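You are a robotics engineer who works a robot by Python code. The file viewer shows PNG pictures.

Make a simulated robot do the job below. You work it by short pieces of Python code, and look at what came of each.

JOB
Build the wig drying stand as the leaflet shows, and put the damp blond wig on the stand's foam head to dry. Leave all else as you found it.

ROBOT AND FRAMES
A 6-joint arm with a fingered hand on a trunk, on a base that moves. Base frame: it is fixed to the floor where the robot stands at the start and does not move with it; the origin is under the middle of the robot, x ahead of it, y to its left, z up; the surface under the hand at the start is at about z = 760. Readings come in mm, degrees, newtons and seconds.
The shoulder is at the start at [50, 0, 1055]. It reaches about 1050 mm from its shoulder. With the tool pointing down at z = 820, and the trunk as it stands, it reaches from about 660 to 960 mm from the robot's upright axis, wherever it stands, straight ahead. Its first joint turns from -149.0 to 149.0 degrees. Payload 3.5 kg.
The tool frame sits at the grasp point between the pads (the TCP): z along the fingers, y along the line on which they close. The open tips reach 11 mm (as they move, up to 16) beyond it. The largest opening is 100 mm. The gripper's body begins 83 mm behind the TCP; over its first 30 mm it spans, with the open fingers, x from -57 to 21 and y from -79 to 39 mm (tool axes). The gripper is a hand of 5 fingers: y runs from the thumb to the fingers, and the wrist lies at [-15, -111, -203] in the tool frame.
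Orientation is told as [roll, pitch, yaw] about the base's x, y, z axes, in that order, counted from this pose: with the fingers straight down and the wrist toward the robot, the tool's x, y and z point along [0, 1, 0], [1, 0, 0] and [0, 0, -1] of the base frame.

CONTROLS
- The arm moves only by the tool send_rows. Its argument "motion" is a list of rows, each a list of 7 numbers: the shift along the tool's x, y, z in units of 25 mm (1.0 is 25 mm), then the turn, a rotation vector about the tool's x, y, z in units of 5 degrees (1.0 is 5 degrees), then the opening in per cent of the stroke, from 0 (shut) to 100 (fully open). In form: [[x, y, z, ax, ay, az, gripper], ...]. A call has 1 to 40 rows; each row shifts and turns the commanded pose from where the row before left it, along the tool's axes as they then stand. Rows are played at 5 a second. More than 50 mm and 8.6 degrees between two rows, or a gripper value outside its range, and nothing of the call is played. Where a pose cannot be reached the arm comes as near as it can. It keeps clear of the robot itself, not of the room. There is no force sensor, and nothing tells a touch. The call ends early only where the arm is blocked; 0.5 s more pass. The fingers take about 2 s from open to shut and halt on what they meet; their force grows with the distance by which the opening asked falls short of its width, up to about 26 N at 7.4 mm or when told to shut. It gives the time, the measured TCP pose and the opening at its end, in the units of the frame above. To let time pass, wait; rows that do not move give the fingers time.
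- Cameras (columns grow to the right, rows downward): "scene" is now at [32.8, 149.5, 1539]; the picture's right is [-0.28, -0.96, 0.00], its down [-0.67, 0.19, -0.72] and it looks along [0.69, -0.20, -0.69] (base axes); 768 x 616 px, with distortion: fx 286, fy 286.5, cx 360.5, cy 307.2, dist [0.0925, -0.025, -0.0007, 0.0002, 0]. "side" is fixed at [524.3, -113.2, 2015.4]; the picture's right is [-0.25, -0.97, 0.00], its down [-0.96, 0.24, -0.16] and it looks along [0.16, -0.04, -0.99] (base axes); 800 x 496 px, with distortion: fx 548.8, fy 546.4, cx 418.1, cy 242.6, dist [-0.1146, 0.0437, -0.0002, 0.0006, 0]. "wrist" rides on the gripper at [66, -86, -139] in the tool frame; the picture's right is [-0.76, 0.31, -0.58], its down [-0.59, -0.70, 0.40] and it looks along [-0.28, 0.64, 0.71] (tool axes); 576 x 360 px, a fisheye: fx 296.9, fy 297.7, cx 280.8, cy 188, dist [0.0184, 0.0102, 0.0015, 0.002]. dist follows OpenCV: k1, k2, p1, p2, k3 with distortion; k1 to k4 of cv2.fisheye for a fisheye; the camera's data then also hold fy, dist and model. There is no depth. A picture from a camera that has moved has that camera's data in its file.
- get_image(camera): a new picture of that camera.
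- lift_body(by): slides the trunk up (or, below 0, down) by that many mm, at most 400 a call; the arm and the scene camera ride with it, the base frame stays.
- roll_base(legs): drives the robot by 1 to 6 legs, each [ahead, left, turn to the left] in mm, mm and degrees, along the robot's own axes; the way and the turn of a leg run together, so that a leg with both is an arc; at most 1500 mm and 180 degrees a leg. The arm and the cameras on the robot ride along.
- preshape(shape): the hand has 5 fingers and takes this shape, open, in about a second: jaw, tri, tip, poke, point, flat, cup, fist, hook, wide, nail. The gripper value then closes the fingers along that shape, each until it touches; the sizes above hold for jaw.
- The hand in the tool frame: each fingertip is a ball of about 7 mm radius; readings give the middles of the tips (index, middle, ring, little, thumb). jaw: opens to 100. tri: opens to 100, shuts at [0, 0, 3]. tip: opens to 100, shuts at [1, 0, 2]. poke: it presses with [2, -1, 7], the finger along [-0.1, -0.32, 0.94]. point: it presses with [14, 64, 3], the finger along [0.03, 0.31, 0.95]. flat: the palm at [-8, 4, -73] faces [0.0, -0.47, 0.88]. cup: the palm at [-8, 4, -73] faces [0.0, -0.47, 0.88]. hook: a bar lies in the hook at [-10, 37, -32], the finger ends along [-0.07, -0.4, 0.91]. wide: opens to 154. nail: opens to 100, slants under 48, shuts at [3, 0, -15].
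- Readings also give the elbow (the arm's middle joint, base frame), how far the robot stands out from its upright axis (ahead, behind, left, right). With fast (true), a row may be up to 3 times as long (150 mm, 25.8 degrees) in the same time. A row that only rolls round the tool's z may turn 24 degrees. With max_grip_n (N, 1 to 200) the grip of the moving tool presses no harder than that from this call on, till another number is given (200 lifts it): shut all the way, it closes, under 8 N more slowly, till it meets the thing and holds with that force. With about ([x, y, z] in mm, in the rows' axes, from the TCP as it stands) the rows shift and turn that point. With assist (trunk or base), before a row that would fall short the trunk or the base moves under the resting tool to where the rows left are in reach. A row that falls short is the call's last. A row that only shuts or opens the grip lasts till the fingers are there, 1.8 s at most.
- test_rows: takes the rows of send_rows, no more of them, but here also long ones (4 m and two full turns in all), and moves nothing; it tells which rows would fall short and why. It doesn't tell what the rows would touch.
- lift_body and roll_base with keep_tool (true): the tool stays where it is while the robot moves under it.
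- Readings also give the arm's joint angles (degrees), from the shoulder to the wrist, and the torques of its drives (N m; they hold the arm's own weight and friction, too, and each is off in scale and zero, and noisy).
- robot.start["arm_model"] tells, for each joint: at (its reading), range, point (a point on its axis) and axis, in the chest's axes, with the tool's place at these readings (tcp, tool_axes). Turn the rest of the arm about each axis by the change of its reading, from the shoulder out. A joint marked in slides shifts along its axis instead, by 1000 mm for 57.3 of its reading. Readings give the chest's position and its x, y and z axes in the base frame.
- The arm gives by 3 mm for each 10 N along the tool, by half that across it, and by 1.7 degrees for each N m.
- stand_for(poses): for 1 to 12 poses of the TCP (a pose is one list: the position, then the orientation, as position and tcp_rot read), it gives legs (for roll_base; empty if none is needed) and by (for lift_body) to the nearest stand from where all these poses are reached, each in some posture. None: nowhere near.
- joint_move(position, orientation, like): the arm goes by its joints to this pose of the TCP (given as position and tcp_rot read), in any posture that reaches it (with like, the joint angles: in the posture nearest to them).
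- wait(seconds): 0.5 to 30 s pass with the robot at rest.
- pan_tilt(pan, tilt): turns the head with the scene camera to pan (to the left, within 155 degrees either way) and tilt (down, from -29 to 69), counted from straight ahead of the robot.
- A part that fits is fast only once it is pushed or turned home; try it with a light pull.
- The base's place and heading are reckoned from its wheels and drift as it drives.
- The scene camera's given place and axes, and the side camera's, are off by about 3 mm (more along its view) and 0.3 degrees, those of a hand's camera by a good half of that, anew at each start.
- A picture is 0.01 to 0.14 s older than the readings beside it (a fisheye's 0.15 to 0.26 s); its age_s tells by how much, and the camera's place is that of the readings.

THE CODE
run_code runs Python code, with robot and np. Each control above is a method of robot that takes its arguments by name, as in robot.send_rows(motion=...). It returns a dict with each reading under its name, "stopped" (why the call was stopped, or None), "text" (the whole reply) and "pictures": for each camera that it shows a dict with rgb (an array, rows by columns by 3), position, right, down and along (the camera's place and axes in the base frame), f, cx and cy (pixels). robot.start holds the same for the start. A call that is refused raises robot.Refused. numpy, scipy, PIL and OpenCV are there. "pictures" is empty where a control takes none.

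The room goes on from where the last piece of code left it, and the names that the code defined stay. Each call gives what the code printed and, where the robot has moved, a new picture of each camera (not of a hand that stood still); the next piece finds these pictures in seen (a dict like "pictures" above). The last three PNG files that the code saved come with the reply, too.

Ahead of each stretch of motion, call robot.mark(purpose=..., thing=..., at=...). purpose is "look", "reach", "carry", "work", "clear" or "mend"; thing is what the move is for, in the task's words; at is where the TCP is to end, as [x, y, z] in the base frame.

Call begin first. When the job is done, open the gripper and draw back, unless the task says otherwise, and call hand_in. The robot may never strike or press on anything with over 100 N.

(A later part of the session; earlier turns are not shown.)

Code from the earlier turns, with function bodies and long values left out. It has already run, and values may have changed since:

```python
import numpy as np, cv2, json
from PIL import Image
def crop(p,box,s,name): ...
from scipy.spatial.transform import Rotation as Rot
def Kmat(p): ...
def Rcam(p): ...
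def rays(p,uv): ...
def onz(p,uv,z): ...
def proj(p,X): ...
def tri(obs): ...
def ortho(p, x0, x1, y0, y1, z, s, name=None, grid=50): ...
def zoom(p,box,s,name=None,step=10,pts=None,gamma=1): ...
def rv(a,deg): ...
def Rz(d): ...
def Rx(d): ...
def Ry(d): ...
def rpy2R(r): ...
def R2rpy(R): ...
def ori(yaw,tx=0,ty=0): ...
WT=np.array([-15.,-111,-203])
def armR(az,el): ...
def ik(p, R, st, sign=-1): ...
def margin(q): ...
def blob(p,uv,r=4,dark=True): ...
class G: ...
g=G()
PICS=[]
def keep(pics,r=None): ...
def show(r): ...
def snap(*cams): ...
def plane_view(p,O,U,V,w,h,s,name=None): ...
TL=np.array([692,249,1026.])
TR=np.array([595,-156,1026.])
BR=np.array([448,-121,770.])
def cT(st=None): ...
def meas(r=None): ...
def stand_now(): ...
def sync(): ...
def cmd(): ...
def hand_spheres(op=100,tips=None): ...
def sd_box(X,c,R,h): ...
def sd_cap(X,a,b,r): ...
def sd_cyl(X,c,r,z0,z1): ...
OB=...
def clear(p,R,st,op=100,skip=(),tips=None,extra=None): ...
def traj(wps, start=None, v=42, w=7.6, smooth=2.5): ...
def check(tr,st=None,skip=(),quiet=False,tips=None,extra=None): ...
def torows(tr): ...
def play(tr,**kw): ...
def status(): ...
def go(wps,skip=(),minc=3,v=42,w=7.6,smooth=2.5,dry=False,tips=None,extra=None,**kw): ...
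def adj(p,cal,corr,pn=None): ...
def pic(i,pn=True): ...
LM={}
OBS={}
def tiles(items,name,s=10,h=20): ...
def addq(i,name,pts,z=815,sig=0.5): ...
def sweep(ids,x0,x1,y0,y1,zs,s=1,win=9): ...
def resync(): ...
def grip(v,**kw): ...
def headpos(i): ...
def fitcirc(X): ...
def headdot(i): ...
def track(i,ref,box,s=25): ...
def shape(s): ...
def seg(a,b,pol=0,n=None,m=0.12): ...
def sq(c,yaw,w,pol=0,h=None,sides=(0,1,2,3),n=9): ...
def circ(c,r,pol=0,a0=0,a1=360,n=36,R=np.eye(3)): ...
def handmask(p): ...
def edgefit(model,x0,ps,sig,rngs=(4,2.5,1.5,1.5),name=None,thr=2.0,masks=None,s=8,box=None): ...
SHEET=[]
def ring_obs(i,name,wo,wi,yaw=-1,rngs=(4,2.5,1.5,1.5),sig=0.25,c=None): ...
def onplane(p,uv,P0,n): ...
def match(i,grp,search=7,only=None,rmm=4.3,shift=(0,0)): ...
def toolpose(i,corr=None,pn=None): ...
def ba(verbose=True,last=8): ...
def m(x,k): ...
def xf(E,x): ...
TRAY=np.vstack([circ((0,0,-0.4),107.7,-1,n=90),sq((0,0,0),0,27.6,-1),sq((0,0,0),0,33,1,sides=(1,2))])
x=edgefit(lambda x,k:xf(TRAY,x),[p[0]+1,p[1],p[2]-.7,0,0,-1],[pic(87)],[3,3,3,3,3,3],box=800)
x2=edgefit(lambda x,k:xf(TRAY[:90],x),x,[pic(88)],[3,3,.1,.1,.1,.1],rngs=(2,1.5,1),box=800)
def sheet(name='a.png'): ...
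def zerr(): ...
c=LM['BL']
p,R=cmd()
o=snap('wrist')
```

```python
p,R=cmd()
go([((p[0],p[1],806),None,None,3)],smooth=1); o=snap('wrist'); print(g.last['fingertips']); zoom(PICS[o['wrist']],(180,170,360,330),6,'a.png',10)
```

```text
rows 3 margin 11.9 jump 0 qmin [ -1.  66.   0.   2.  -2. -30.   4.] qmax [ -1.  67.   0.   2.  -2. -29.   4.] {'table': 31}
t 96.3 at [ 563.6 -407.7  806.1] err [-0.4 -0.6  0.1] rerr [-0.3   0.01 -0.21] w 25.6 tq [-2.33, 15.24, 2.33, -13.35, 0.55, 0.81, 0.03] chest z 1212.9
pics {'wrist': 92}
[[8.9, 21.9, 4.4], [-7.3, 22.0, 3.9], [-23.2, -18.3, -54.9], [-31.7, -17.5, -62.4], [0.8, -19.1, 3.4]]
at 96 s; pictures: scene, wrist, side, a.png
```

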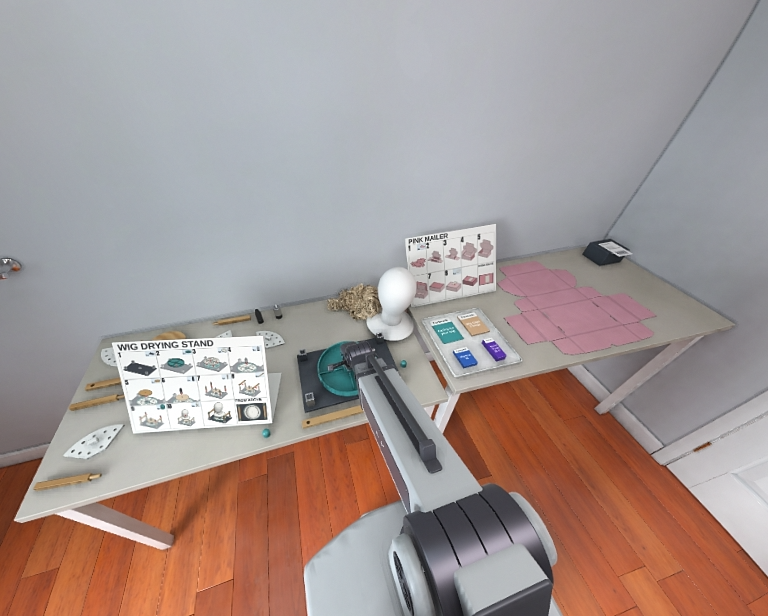

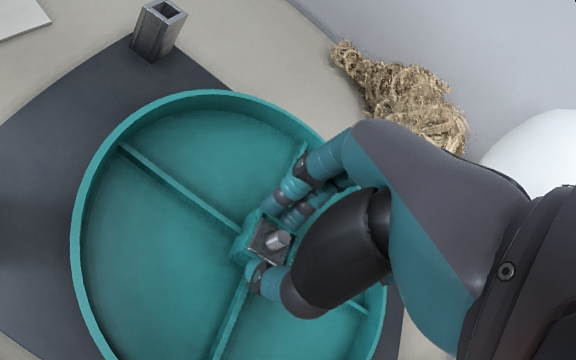

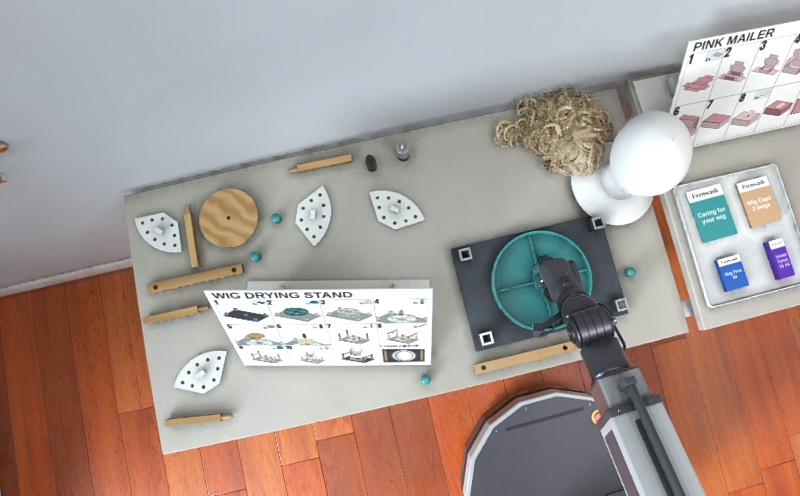

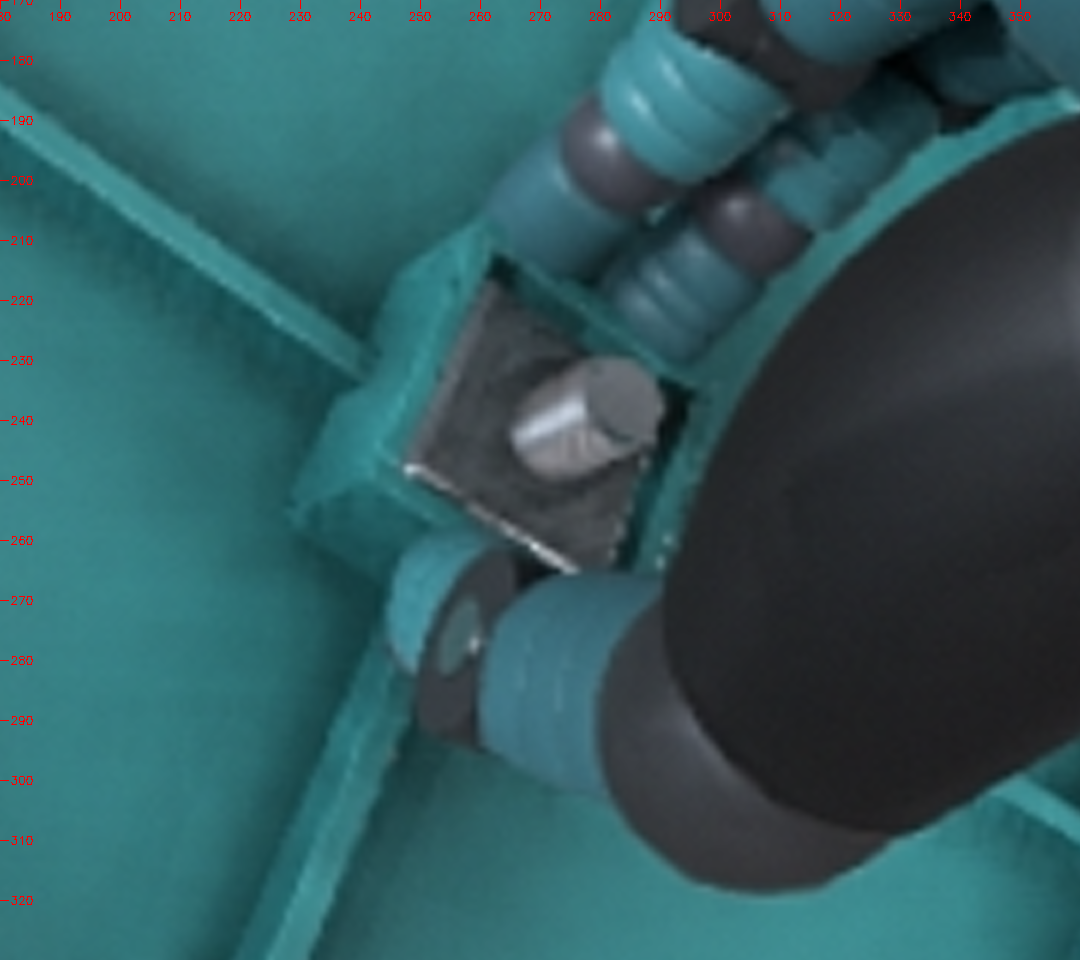

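```python
p,R=cmd(); p=p+[0.5,-1.0,0]
go([((p[0],p[1],799),None,None,4),((p[0],p[1],789.5),None,None,3)],smooth=1); snap('wrist')
go([((p[0],p[1],804.5),None,None,5)],smooth=1); o=snap('wrist'); print(g.last['fingertips'])
a=np.hstack([zoom(PICS[i],(220,190,320,300),7,None,10) for i in (o['wrist']-1,o['wrist'])]); Image.fromarray(a).save('a.png')
```

```text
rows 6 margin 12.1 jump 0 qmin [ -1.  65.   0.   2.  -2. -29.   3.] qmax [ -1.  67.   0.   2.  -2. -28.   4.] {'table': 18}
t 97.7 at [ 564.7 -407.6  797.3] err [0.2 0.5 7.8] rerr [-0.2   0.1  -0.11] w 27.0 tq [-1.67, 2.86, 2.39, -1.73, 0.15, -1.06, -0.15] chest z 1212.3
pics {'wrist': 93}
rows 4 margin 12.9 jump 1 qmin [ -1.  65.   0.   2.  -3. -30.   4.] qmax [ -1.  67.   0.   3.  -2. -28.   4.] {'table': 20}
t 98.8 at [ 564.7 -407.7  804.5] err [0.2 0.4 0. ] rerr [-0.1   0.1  -0.11] w 26.8 tq [0.06, 15.61, 2.38, -11.02, 0.01, 1.33, -0.05] chest z 1213.2
pics {'wrist': 94}
[[7.3, 22.3, 3.1], [-9.4, 21.5, 4.5], [-23.2, -18.3, -54.9], [-31.7, -17.5, -62.4], [0.6, -19.1, 3.5]]
at 99 s; pictures: scene, wrist, side, a.png
```

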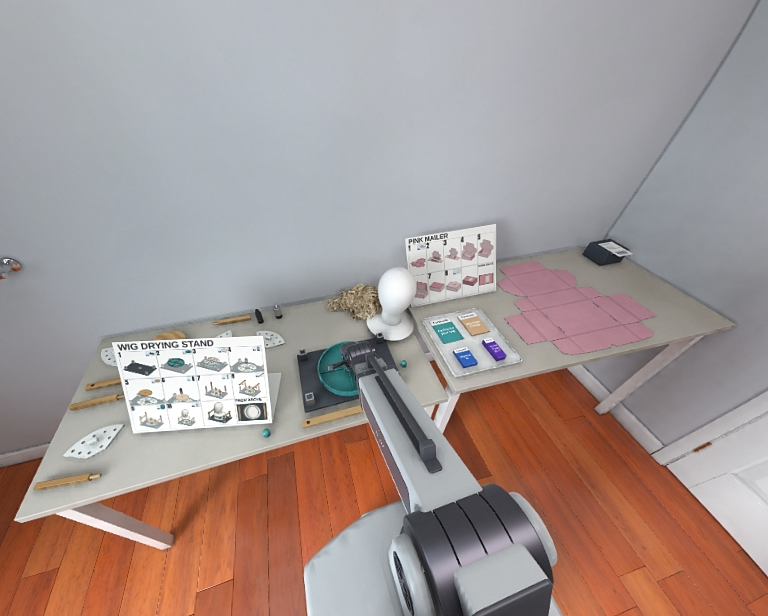

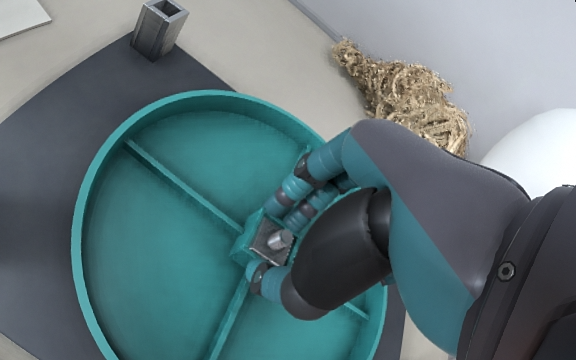

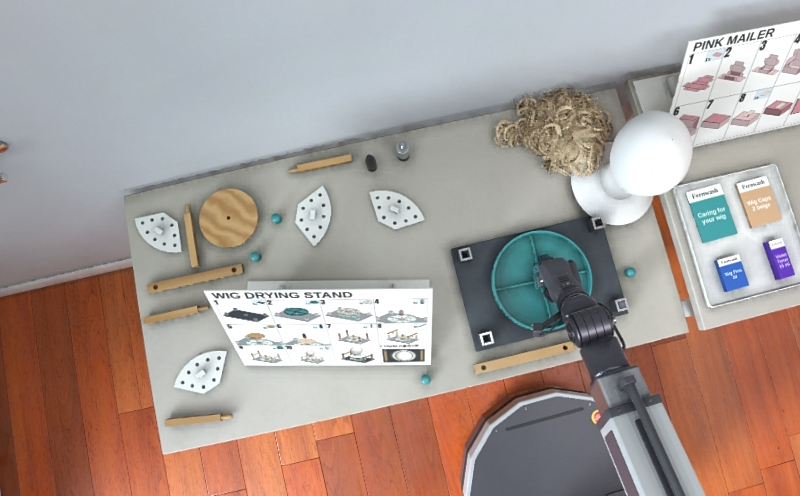

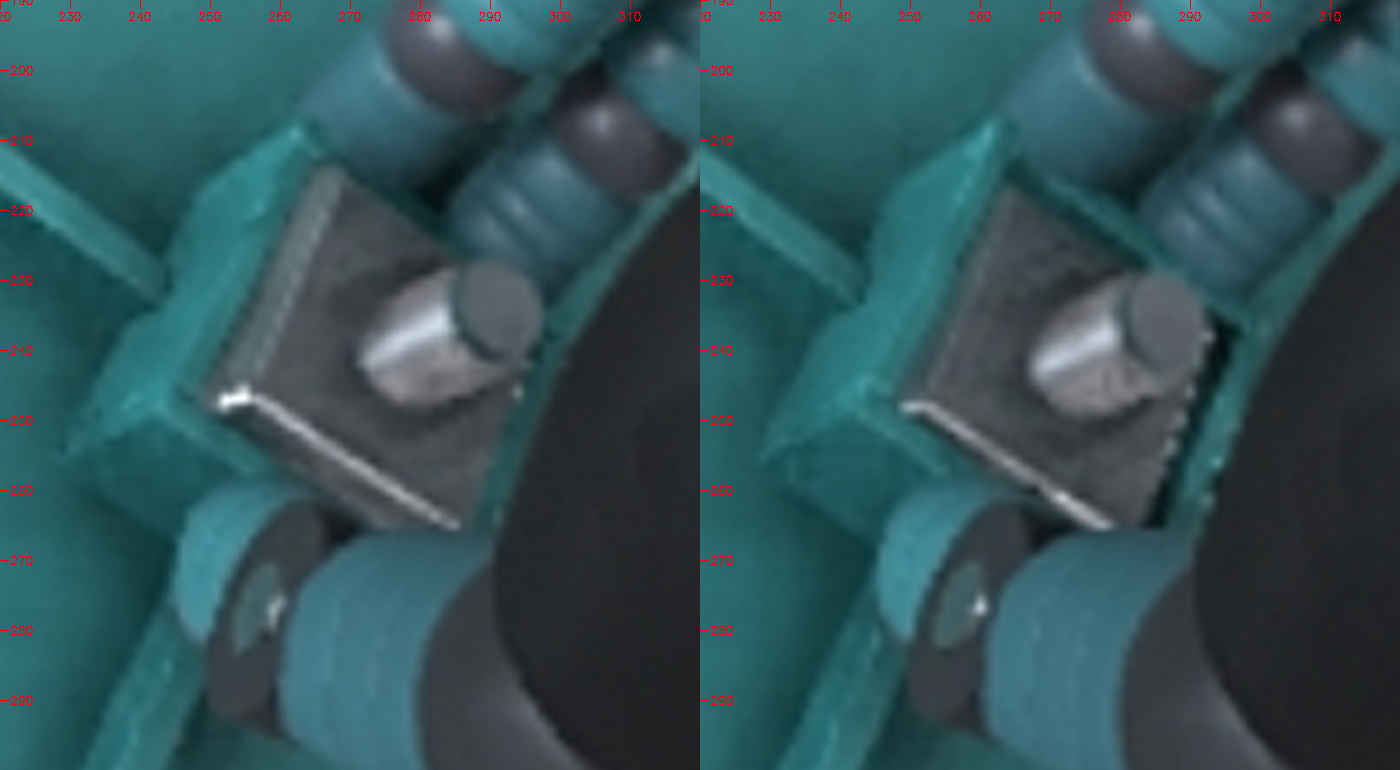

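```python
p,R=cmd()
go([((p[0],p[1],798),None,None,4)],smooth=1)
robot.mark(purpose='clear',thing='drip tray',at=[575,-410,900])
grip(45)
go([((p[0],p[1],830),None,None,15),((580,-420,900),None,None,30)]); o=snap()
zoom(PICS[o['wrist']],(0,60,360,360),3.5,'a.png',20)
zoom(PICS[81],(480,130,700,496),3,'b.png',20)
tiles([(2,TR),(3,TR),(6,TR),(5,TR),(9,TR),(0,TR),(2,TL),(3,TL),(9,TL),(0,TL),(1,TL),(2,BR)],'c.png')
```

```text
rows 3 margin 13.0 jump 0 qmin [ -1.  66.   0.   2.  -2. -29.   3.] qmax [ -1.  66.   0.   2.  -2. -29.   3.] {'table': 26}
t 99.6 at [ 562.9 -407.8  798.1] err [-1.6  0.3  0.1] rerr [-0.1   0.1  -0.11] w 26.8 tq [-0.58, 13.26, 2.4, -11.59, 0.0, 0.78, -0.06] chest z 1213.3
t 102.1 at [ 563.9 -408.4  796.9] err [-0.6 -0.3 -1.1] rerr [-0.2   0.1  -0.21] w 45.5 tq [-0.53, 13.5, 2.33, -11.73, 0.1, 0.91, -0.05] chest z 1213.3
  tips [[7.5, 29.5, 3.7], [-8.7, 29.5, 3.0], [-22.9, -16.6, -41.1], [-32.8, -16.5, -48.5], [0.1, -28.0, 2.7]]
rows 8 margin 7.8 jump 3 qmin [ -1.  66.   0.   1.  -2. -40.   1.] qmax [  0.  77.   0.   2.  -0. -29.   3.] {'table': 29}
t 104.1 at [ 580.  -419.3  898.9] err [-0.   0.7 -1.1] rerr [-0.2   0.1  -0.21] w 45.4 tq [-0.81, 14.03, 2.33, -6.19, 0.08, 0.87, -0.05] chest z 1213.3
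pics {'wrist': 95, 'side': 96, 'scene': 97}
at 104 s; pictures: scene, wrist, side, a.png, b.png, c.png
```

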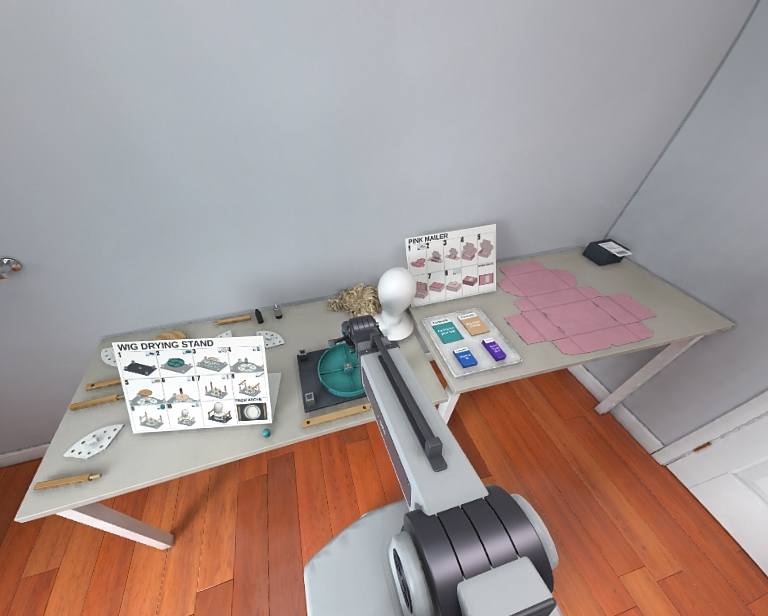

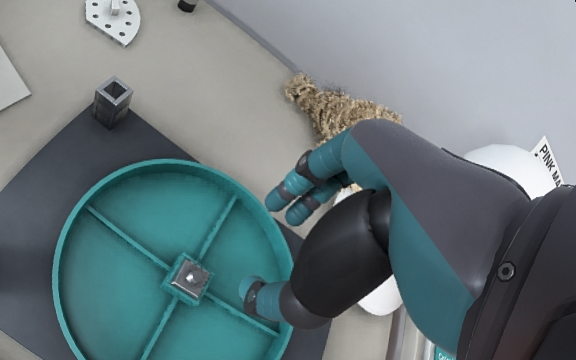

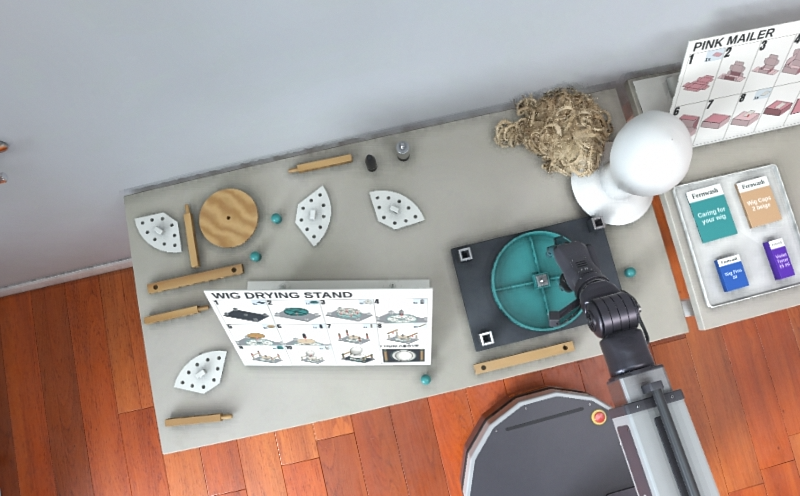

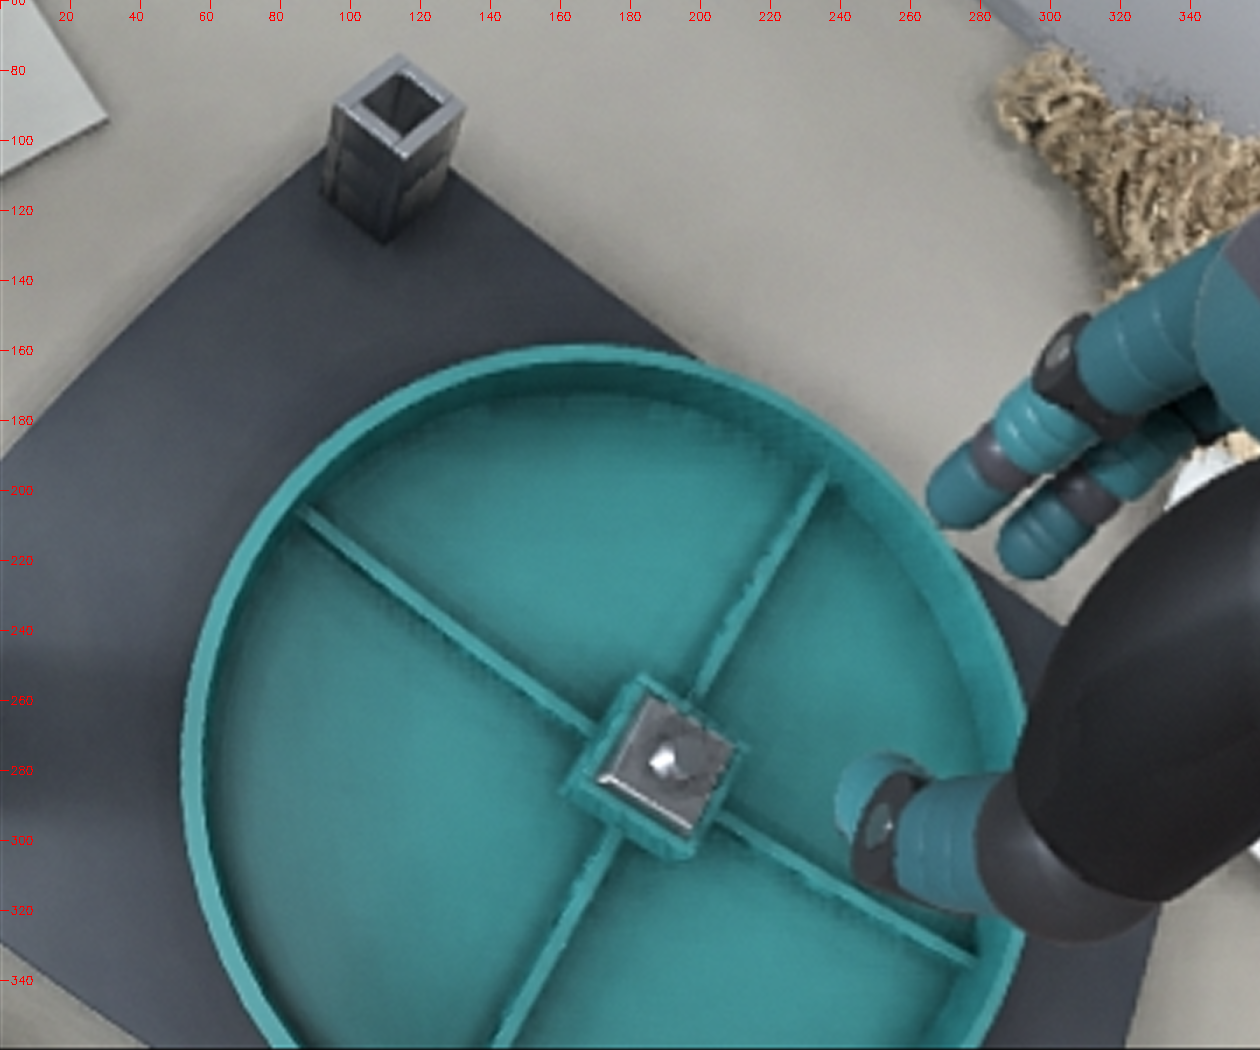

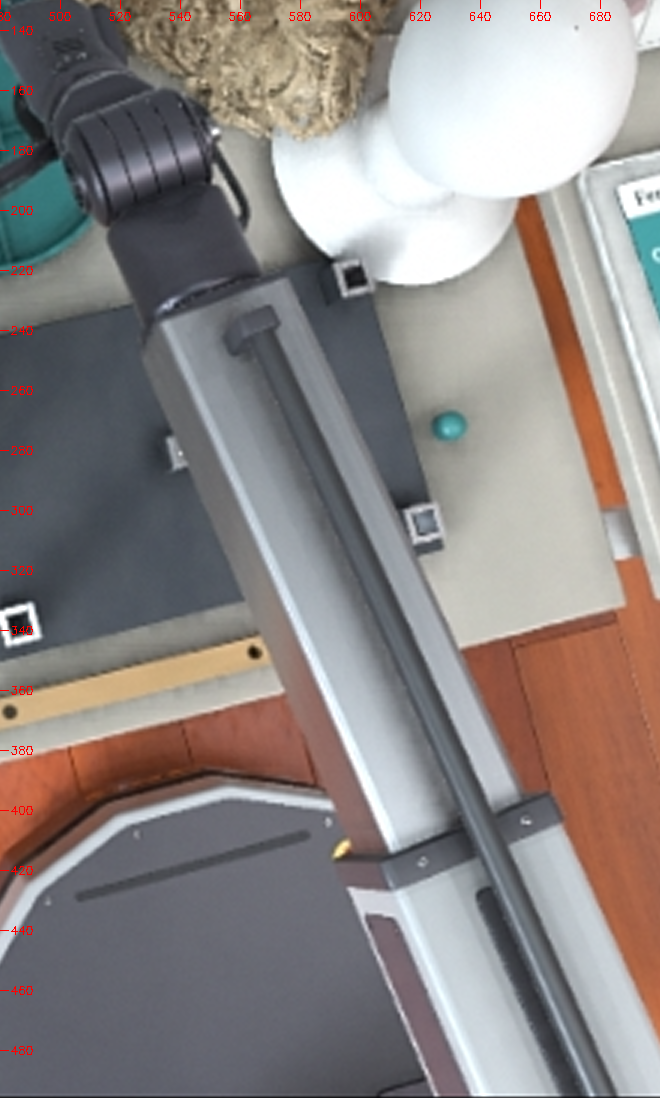

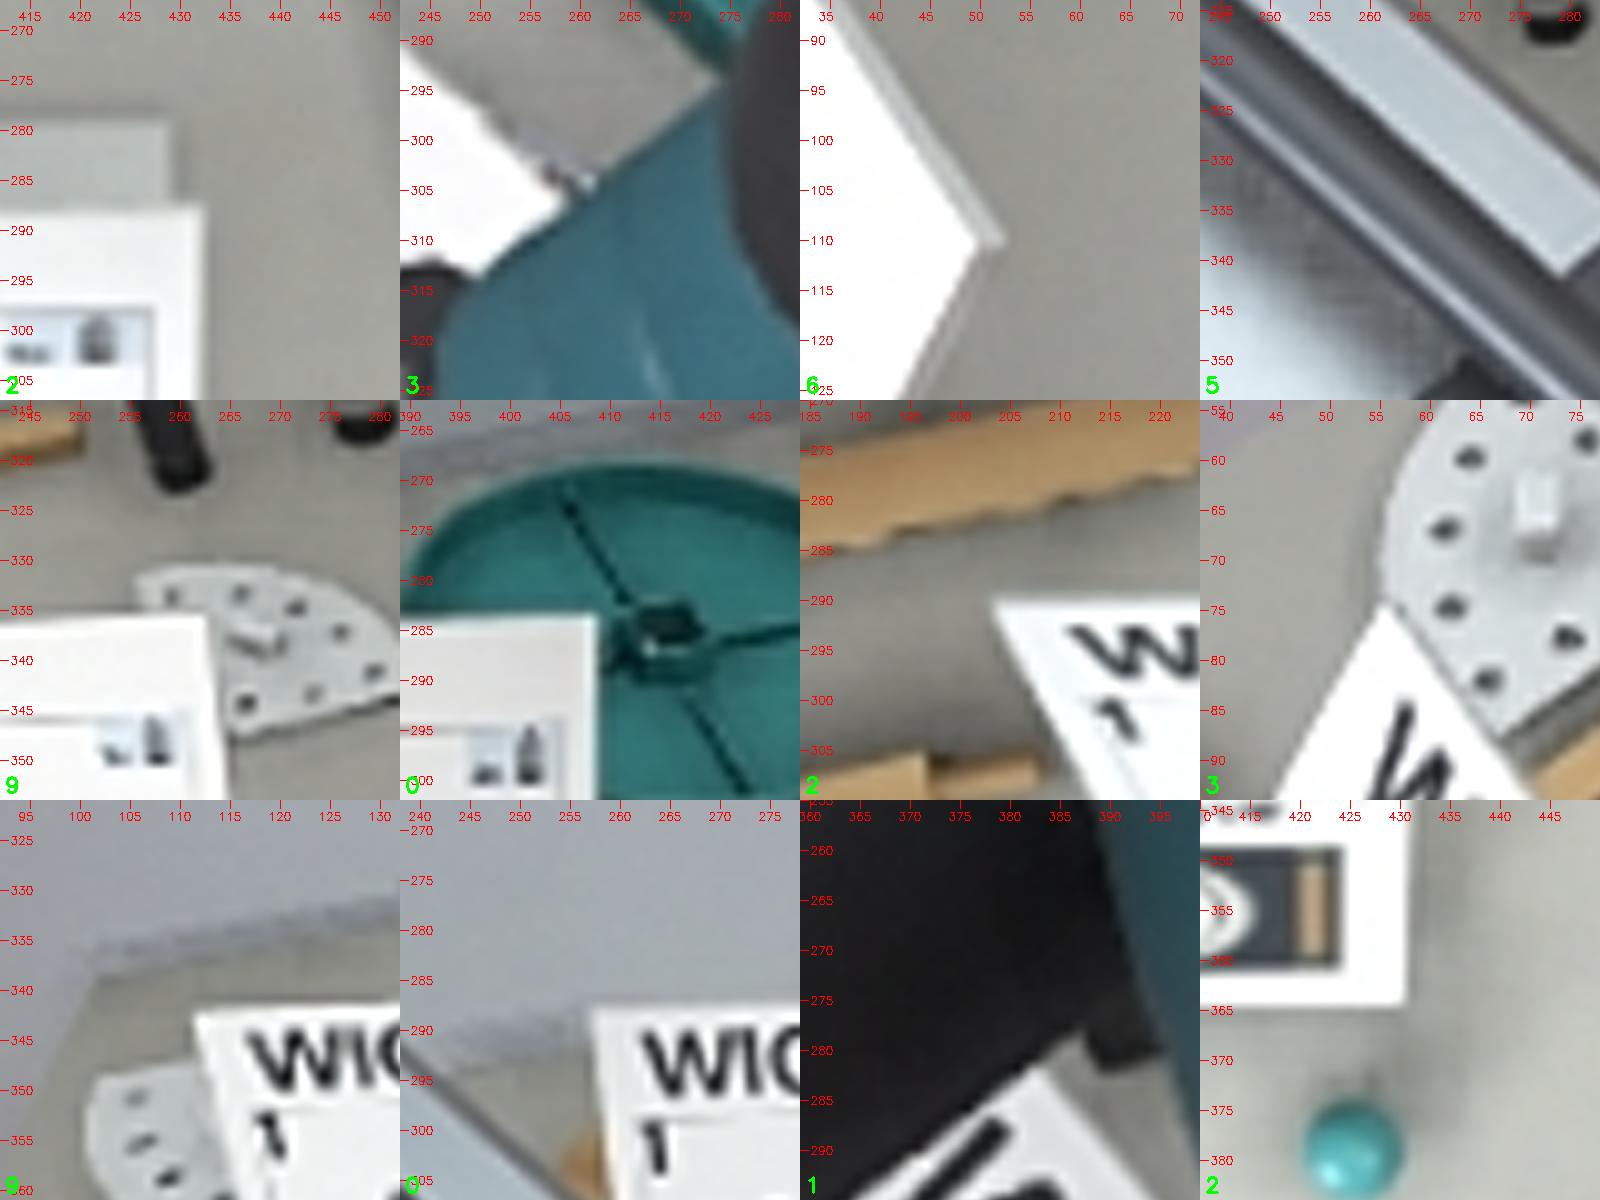

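```python
for i,u in {2:(432.3,287.5),6:(51,110.3),9:(262.7,335.6),0:(408.8,283.3)}.items(): OBS[i,'LTR']=(np.array(u),0.5)
for i,u in {2:(203.2,290),3:(55.5,74),9:(111.2,342),0:(257,287.5),1:(382.5,281.5)}.items(): OBS[i,'LTL']=(np.array(u),0.5)
LM['LTR']=TR.copy(); LM['LTL']=TL.copy()
ring_obs(95,'BL',26.5,17); LM['PG'][2]=800; ring_obs(95,'PG',24,0); match(95,'q1',5)
ba(); print(LM['LTR'],LM['LTL'],LM['PG'],LM['BL'])
SHEET.clear()
p,R=toolpose(81); q,sh,w=ik(p,R,stand_now()); Ra=armR(-q[0]+g.corr[1][2]-0.1,q[1]-90); L=np.linalg.norm(w-sh)
pts=[sh+Ra@np.array([d,a*38,b*38]) for d in np.arange(350,L-100,15) for a,b in ((1,1),(1,-1),(-1,1))]+[sh+Ra@np.array([d,a*45,b*45]) for d in np.arange(150,345,15) for a,b in ((1,1),(1,-1),(-1,1))]
zoom(pic(81),(490,140,720,496),3.5,'a.png',20,pts=proj(pic(81),pts)); zoom(pic(82),(280,260,560,560),4,'b.png',20,pts=proj(pic(82),pts))
```

```text
BL 95 [ 666.16 -254.02   -0.87   27.19   16.75] n 54 rms 0.13
PG 95 [ 566.46 -409.35   -0.64   24.54    1.  ] n 36 rms 0.30
match 95 q1 5 of 9 [ 5.2  1.  -1. ]
wrist cal [-0.   -0.13  0.1   0.99  1.38 -2.7 ] stand 1 [ 4.    9.97 -0.14]
 sd wrist [0.08 0.08 0.08 0.86 0.73 1.01] side [ 0.01  0.05  0.01 -1.7   3.23  3.92]
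 pic 73 side 1 rms 0.44 pn None []
 pic 77 wrist 1 rms 0.10 pn [-0.05 -0.04 -0.02  0.48 -0.61  0.07] []
 pic 80 wrist 5 rms 0.14 pn [ 0.   -0.02 -0.09  0.26 -0.2  -0.21] []
 pic 81 side 2 rms 0.05 pn None []
 pic 83 wrist 3 rms 0.12 pn [ 0.01 -0.03  0.05  0.52  0.42  0.41] []
 pic 84 wrist 1 rms 0.15 pn [ 0.01  0.07 -0.03 -1.14 -0.16 -1.08] []
 pic 87 wrist 1 rms 0.17 pn [ 0.   -0.11 -0.05  1.11 -0.48  0.96] []
 pic 95 wrist 7 rms 0.18 pn [-0.    0.07  0.   -0.27  0.51 -1.42] []
 touch HB [0.8  0.7  0.57]
[ 593.29 -156.16 1023.22] [ 685.52  247.23 1030.5 ] [ 565.17 -407.79  799.71] [ 662.83 -254.26  815.69]
at 104 s; pictures: a.png, b.png
```

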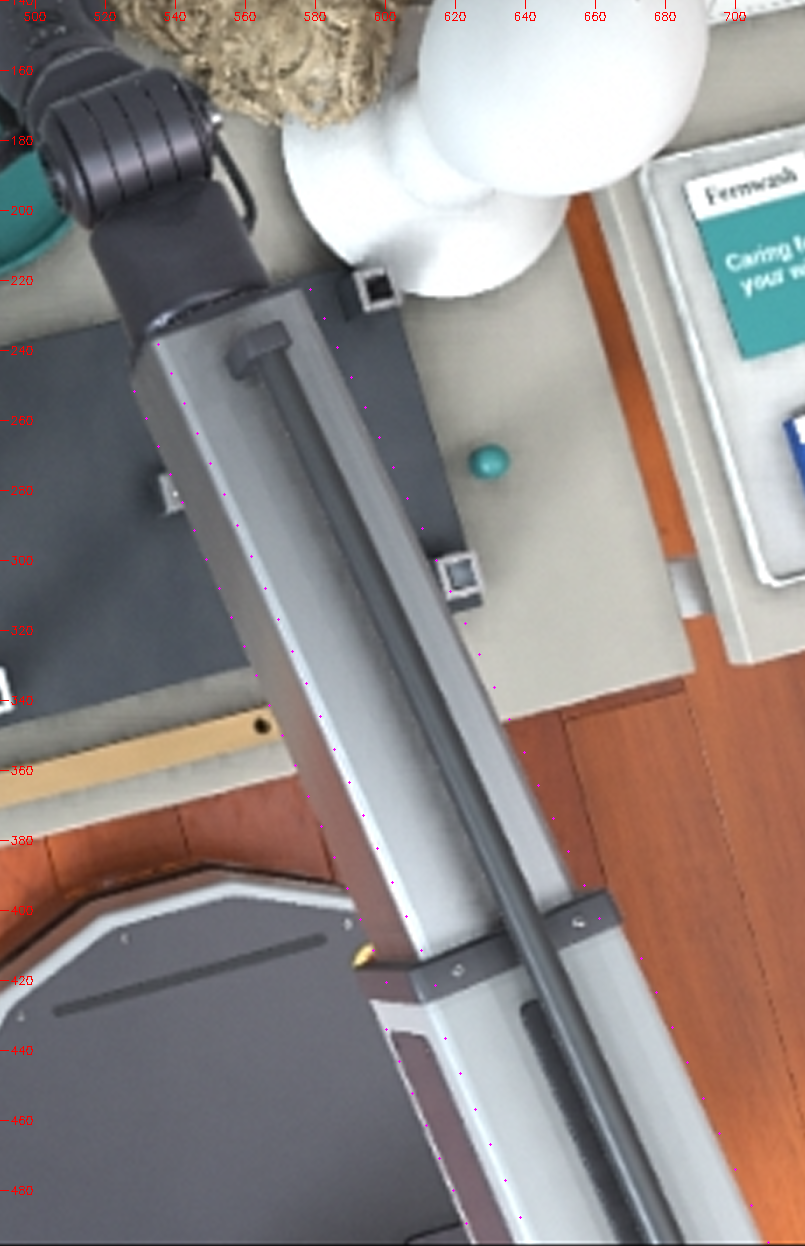

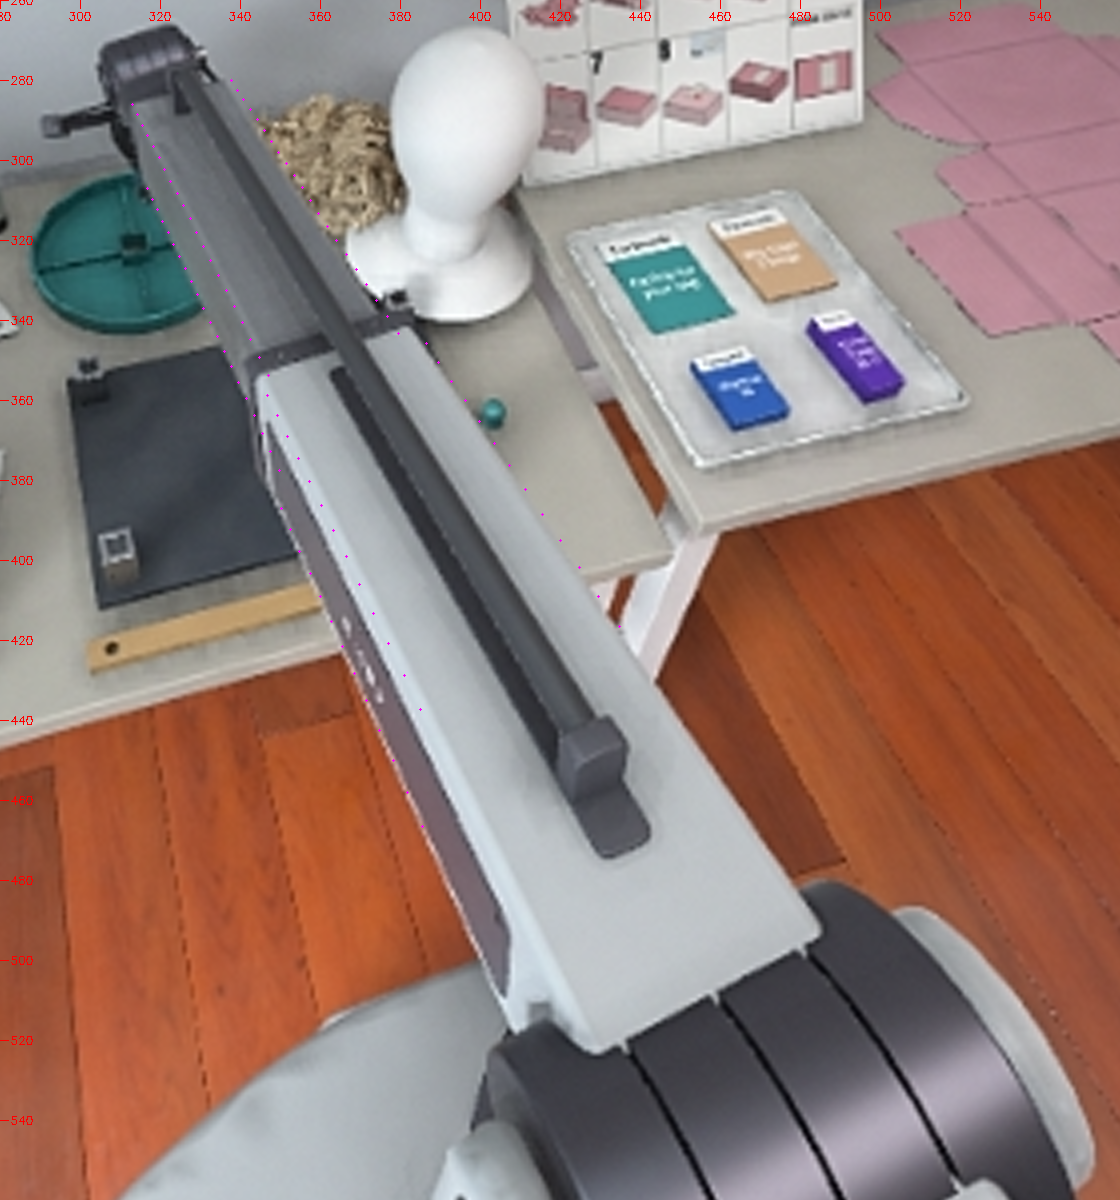

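```python
TL=np.array([687,248,1029.]);TR=np.array([594,-157,1027.]);BR=np.array([449,-122,763.])
U=(TR-TL)/np.linalg.norm(TR-TL);V=(BR-TR); V=V-U*(U@V); LH=np.linalg.norm(V); V/=LH; LN=np.cross(U,V); LW=np.linalg.norm(TR-TL)
OB['leaflet']=lambda X:sd_box(X,TL+U*LW/2+V*LH/2,np.c_[U,V,LN],(LW/2+1,LH/2+1,3))
def armpts(sh,w):
    d=w-sh; L=np.linalg.norm(d); Ra=armR(np.degrees(np.arctan2(d[1],d[0])),np.degrees(np.arcsin(d[2]/L))); P_=[];r=[]
    ring=np.array([(a,b) for a in (-1,-.5,0,.5,1) for b in (-1,-.5,0,.5,1) if max(abs(a),abs(b))==1])
    for ds,h in ((np.arange(100,351,10.),48),(np.arange(350,L-97,8.),38.5)):
        P_.append(np.c_[np.repeat(ds,len(ring)),np.tile(ring*h,(len(ds),1))])
    P_=np.vstack(P_); r=np.zeros(len(P_)); ds=np.arange(L-90,L-30,15.)
    return sh+np.r_[P_,np.c_[ds,0*ds,0*ds]]@Ra.T,np.r_[r,np.full(len(ds),38.)]
def clear(p,R,st,op=100,skip=(),tips=None,extra=None):
    if tips is None and g.shape in('tri','tip'):
        h=op/2+7; tips=[(8,h,4),(-9,h,4),(-24,-17,-40),(-33,-16,-48),(0,-h,3)] if g.shape=='tri' else [(1,h,4),(-14,-17,-36),(-24,-17,-40),(-33,-16,-48),(0,-h,3)]
    C,r=hand_spheres(op,tips)
    if extra is not None: C=np.r_[C,extra[:,:3]]; r=np.r_[r,extra[:,3]]
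    X=np.array(p)+C@R.T; Rb=Rz(st[2]) if st[2] else np.eye(3); sh=np.array([st[0],st[1],st[3]])+Rb@np.array([50.,0,0]); A,ra=armpts(sh,np.array(p)+R@WT)
    X=np.r_[X,A]; r=np.r_[r,ra]
    return {k:float((f(X)-r).min()) for k,f in OB.items() if k not in skip}
def hq(k): return np.array([LM['%s_%d'%(k,j)] for j in range(9)])
for k in ('q1','q2','q3','q4'):
    X=hq(k); print(k,fitcirc(X[:5] if k in('q1','q2') else X[[0,1,2,3,4]]),X[:,2].mean())
ortho(pic(1),500,610,310,470,765.5,7,'a.png',10); ortho(pic(6),760,890,-200,-70,765.5,7,'b.png',10)
tiles([(1,(130.5,344.5)),(1,(218.5,153)),(6,(135,118)),(7,(40,28)),(95,(115,12)),(6,(76,51)),(3,(168,166)),(3,(227,224))],'c.png')
```

```text
q1 (array([760.25, -84.37]), np.float64(89.40989719217696)) 765.4716878304497
q2 (array([868.07, 120.72]), np.float64(90.0897139898286)) 765.4028668691799
q3 (array([944.38, 373.72]), np.float64(89.88492097186693)) 765.4651439920318
q4 (array([487.92, 363.08]), np.float64(89.9237448058913)) 765.4606159402022
at 104 s; pictures: a.png, b.png, c.png
```

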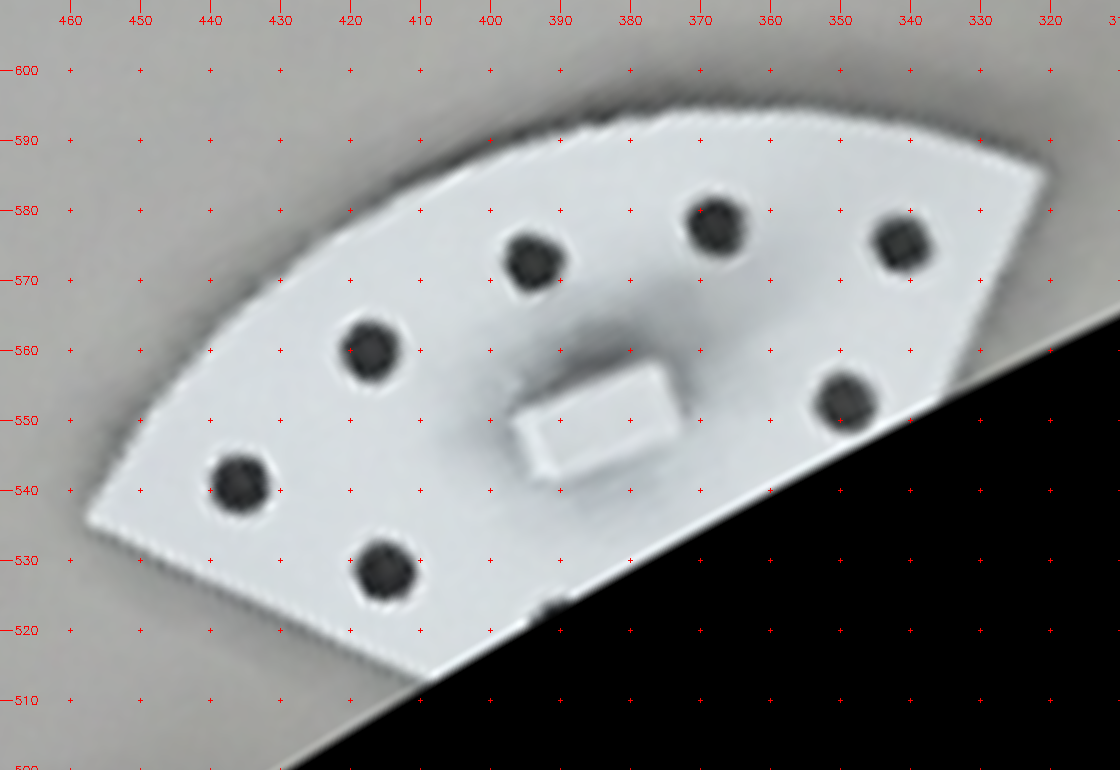

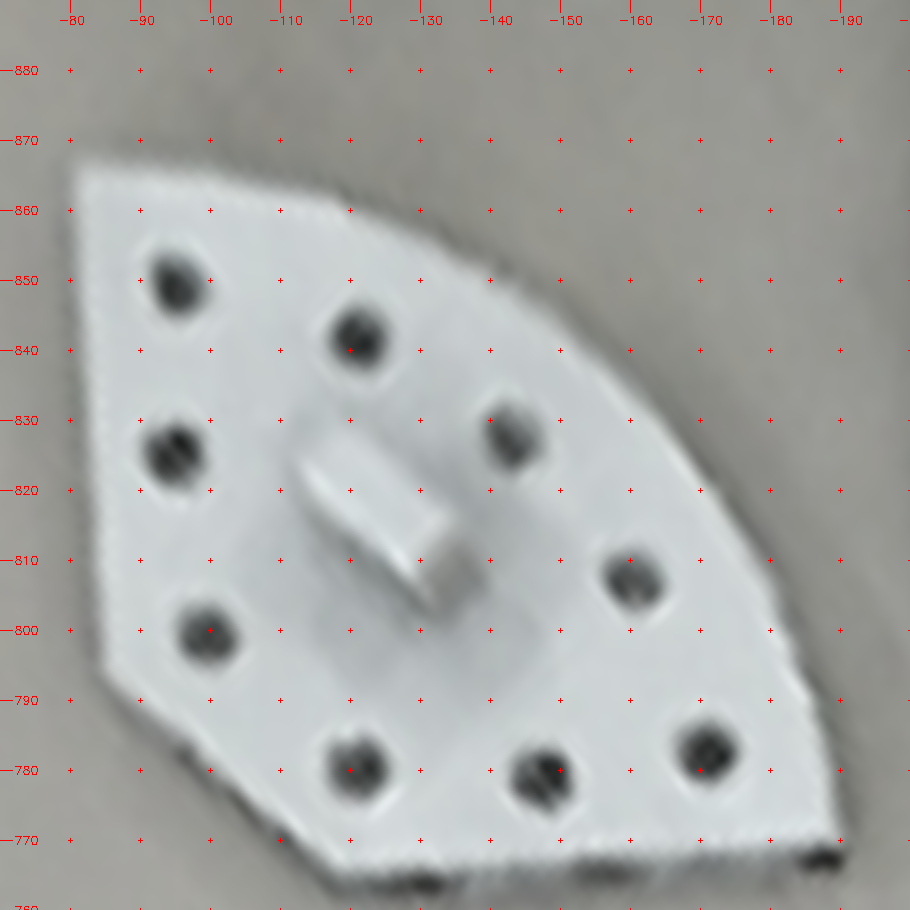

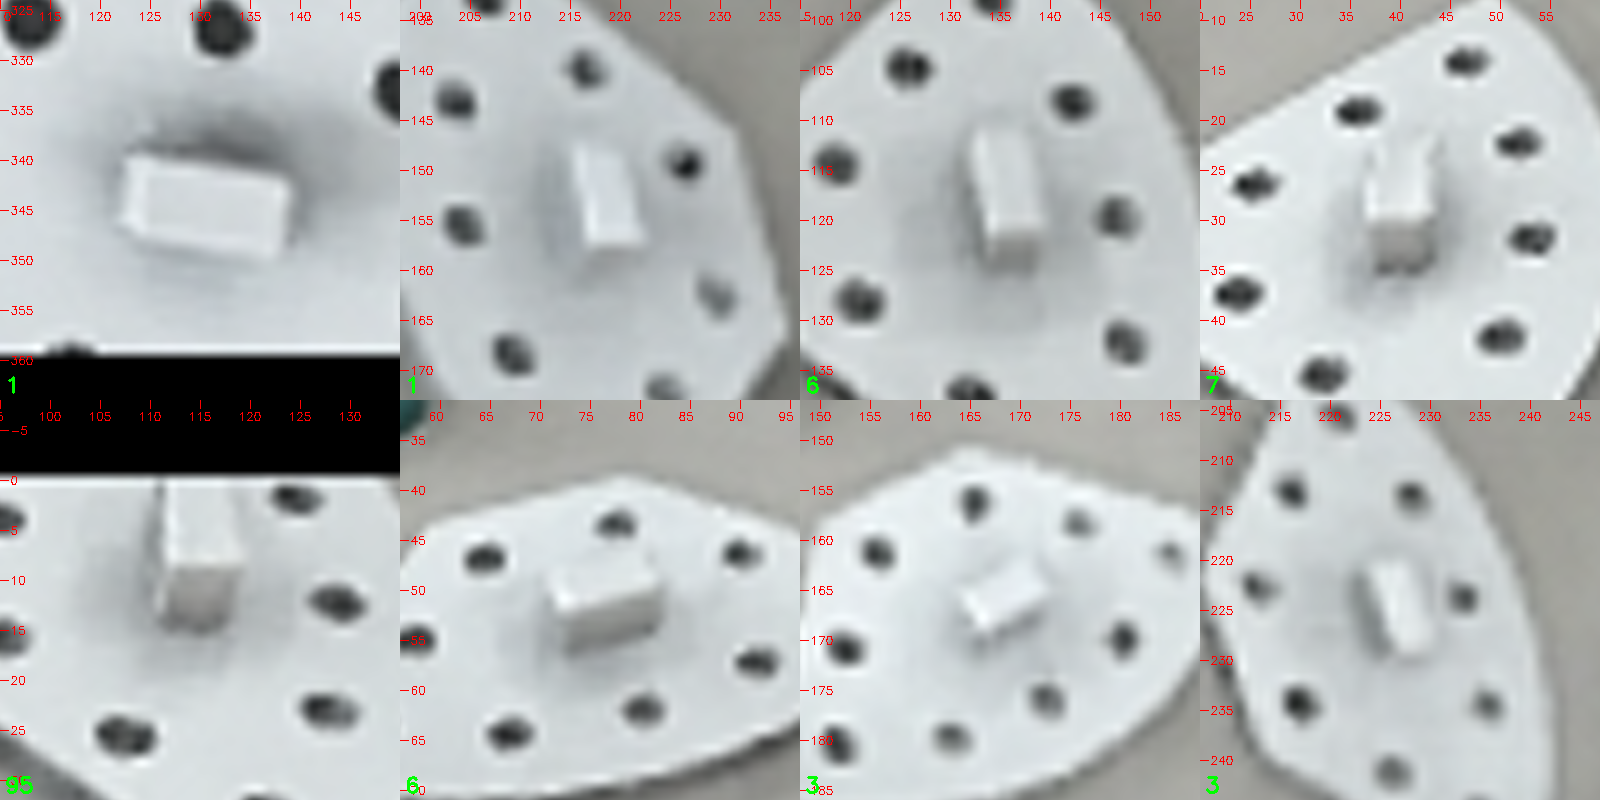

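```python
def qpose(k):
    X=hq(k); c,_=fitcirc(X[:5]); d=X[:5,:2].mean(0)-c; a=np.degrees(np.arctan2(d[1],d[0])); return np.r_[c,765.5],a
QH=[]
for k in ('q1','q2','q3','q4'):
    c,a=qpose(k); loc=(hq(k)-c)@Rz(a); loc=loc[np.lexsort((loc[:,1],np.round(np.hypot(loc[:,0],loc[:,1])/24)))]; QH.append(loc[:,:2]); print(k,c,round(a,1),'tab',c+Rz(a)@[65,0,0])
print(np.mean(QH,0).T,np.std(QH,0).max())
LEGS=[(412,-679),(409,-769),(428,470),(965,460)]
def baseok(x,y): return min(np.hypot(x-a,y-b) for a,b in LEGS)-345
def score(poses,st,op=40,skip=('table','wig')):
    m=1e9;c=1e9
    for p,R in poses:
        m=min(m,margin(ik(p,R,st)[0]))
        if m<1: return m,0
    for p,R in poses: c=min(c,min(clear(p,R,st,op,skip).values()))
    return m,c
PGc=np.array([565.5,-408,0])
def pick(k,flip): c,a=qpose(k); t=c+Rz(a)@[65,0,0]; return [((t[0],t[1],z),ori(a+flip)) for z in (778,850)]
def place(a,flip): t=PGc+Rz(a)@[65,0,0]; return [((t[0],t[1],z),ori(a+flip)) for z in (791,850)]
T={'q1f0':pick('q1',0),'q1f180':pick('q1',180),'q1f90':pick('q1',90),'q2f180':pick('q2',180),'q2f0':pick('q2',0)}
for a in (44,134,-136,-46):
    for f in (0,180): T['P%d/%d'%(a,f)]=place(a,f)
for x,y in [(60,-450),(100,-450),(140,-430),(170,-420),(200,-390),(230,-360),(240,-250),(240,0)]:
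    st=[x,y,0,1213]; print((x,y),round(baseok(x,y)),{k:(round(m),round(c)) for k,v in T.items() for m,c in [score(v,st)] if m>1})
```

```text
q1 [760.25 -84.37 765.5 ] -41.4 tab [ 809.03 -127.33  765.5 ]
q2 [868.07 120.72 765.5 ] -110.5 tab [845.3   59.84 765.5 ]
q3 [944.38 373.72 765.5 ] 133.1 tab [899.99 421.21 765.5 ]
q4 [487.92 363.08 765.5 ] 20.0 tab [549.01 385.27 765.5 ]
[[ 39.44  39.42  55.94  55.88  74.46  85.9   89.84  85.91  74.5 ]
 [-14.21  14.36 -34.83  34.9  -50.27 -26.17   0.02  26.24  50.17]] 0.3362578984082148
(60, -450) 75 {'q1f0': (19, -2), 'q1f90': (32, 71), 'P44/180': (7, 96), 'P134/0': (15, 154), 'P-136/0': (10, 157), 'P-46/180': (11, 32)}
(100, -450) 42 {'q1f0': (30, -3), 'q1f90': (32, 73), 'P44/180': (7, 96), 'P134/0': (2, 154), 'P-46/180': (12, 32)}
(140, -430) 24 {'q1f0': (32, -3), 'q1f180': (8, 52), 'q1f90': (31, 72), 'q2f180': (13, -1), 'P44/180': (9, 96), 'P-46/180': (12, 32)}
(170, -420) 9 {'q1f0': (31, -2), 'q1f180': (18, 52), 'q1f90': (30, 73), 'q2f180': (23, -1), 'P44/180': (10, 96), 'P-46/180': (12, 32)}
(200, -390) 13 {'q1f0': (30, -3), 'q1f180': (18, 52), 'q1f90': (23, 69), 'q2f180': (33, -1), 'P-46/180': (5, 32)}
(230, -360) 22 {'q1f0': (23, -2), 'q1f180': (18, 52), 'q1f90': (11, 64), 'q2f180': (32, -2)}
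(240, -250) 117 {'q1f0': (4, -7), 'q1f180': (14, 21), 'q1f90': (2, 26), 'q2f180': (30, -1), 'q2f0': (7, -3), 'P-46/180': (3, 32)}
(240, 0) 161 {'q1f180': (5, 21), 'q1f90': (17, -3), 'q2f180': (25, -2), 'q2f0': (17, -3), 'P44/0': (20, 132), 'P44/180': (8, 4), 'P-136/0': (6, 79), 'P-136/180': (22, 153)}
at 104 s; pictures: none, as the robot has not moved
```

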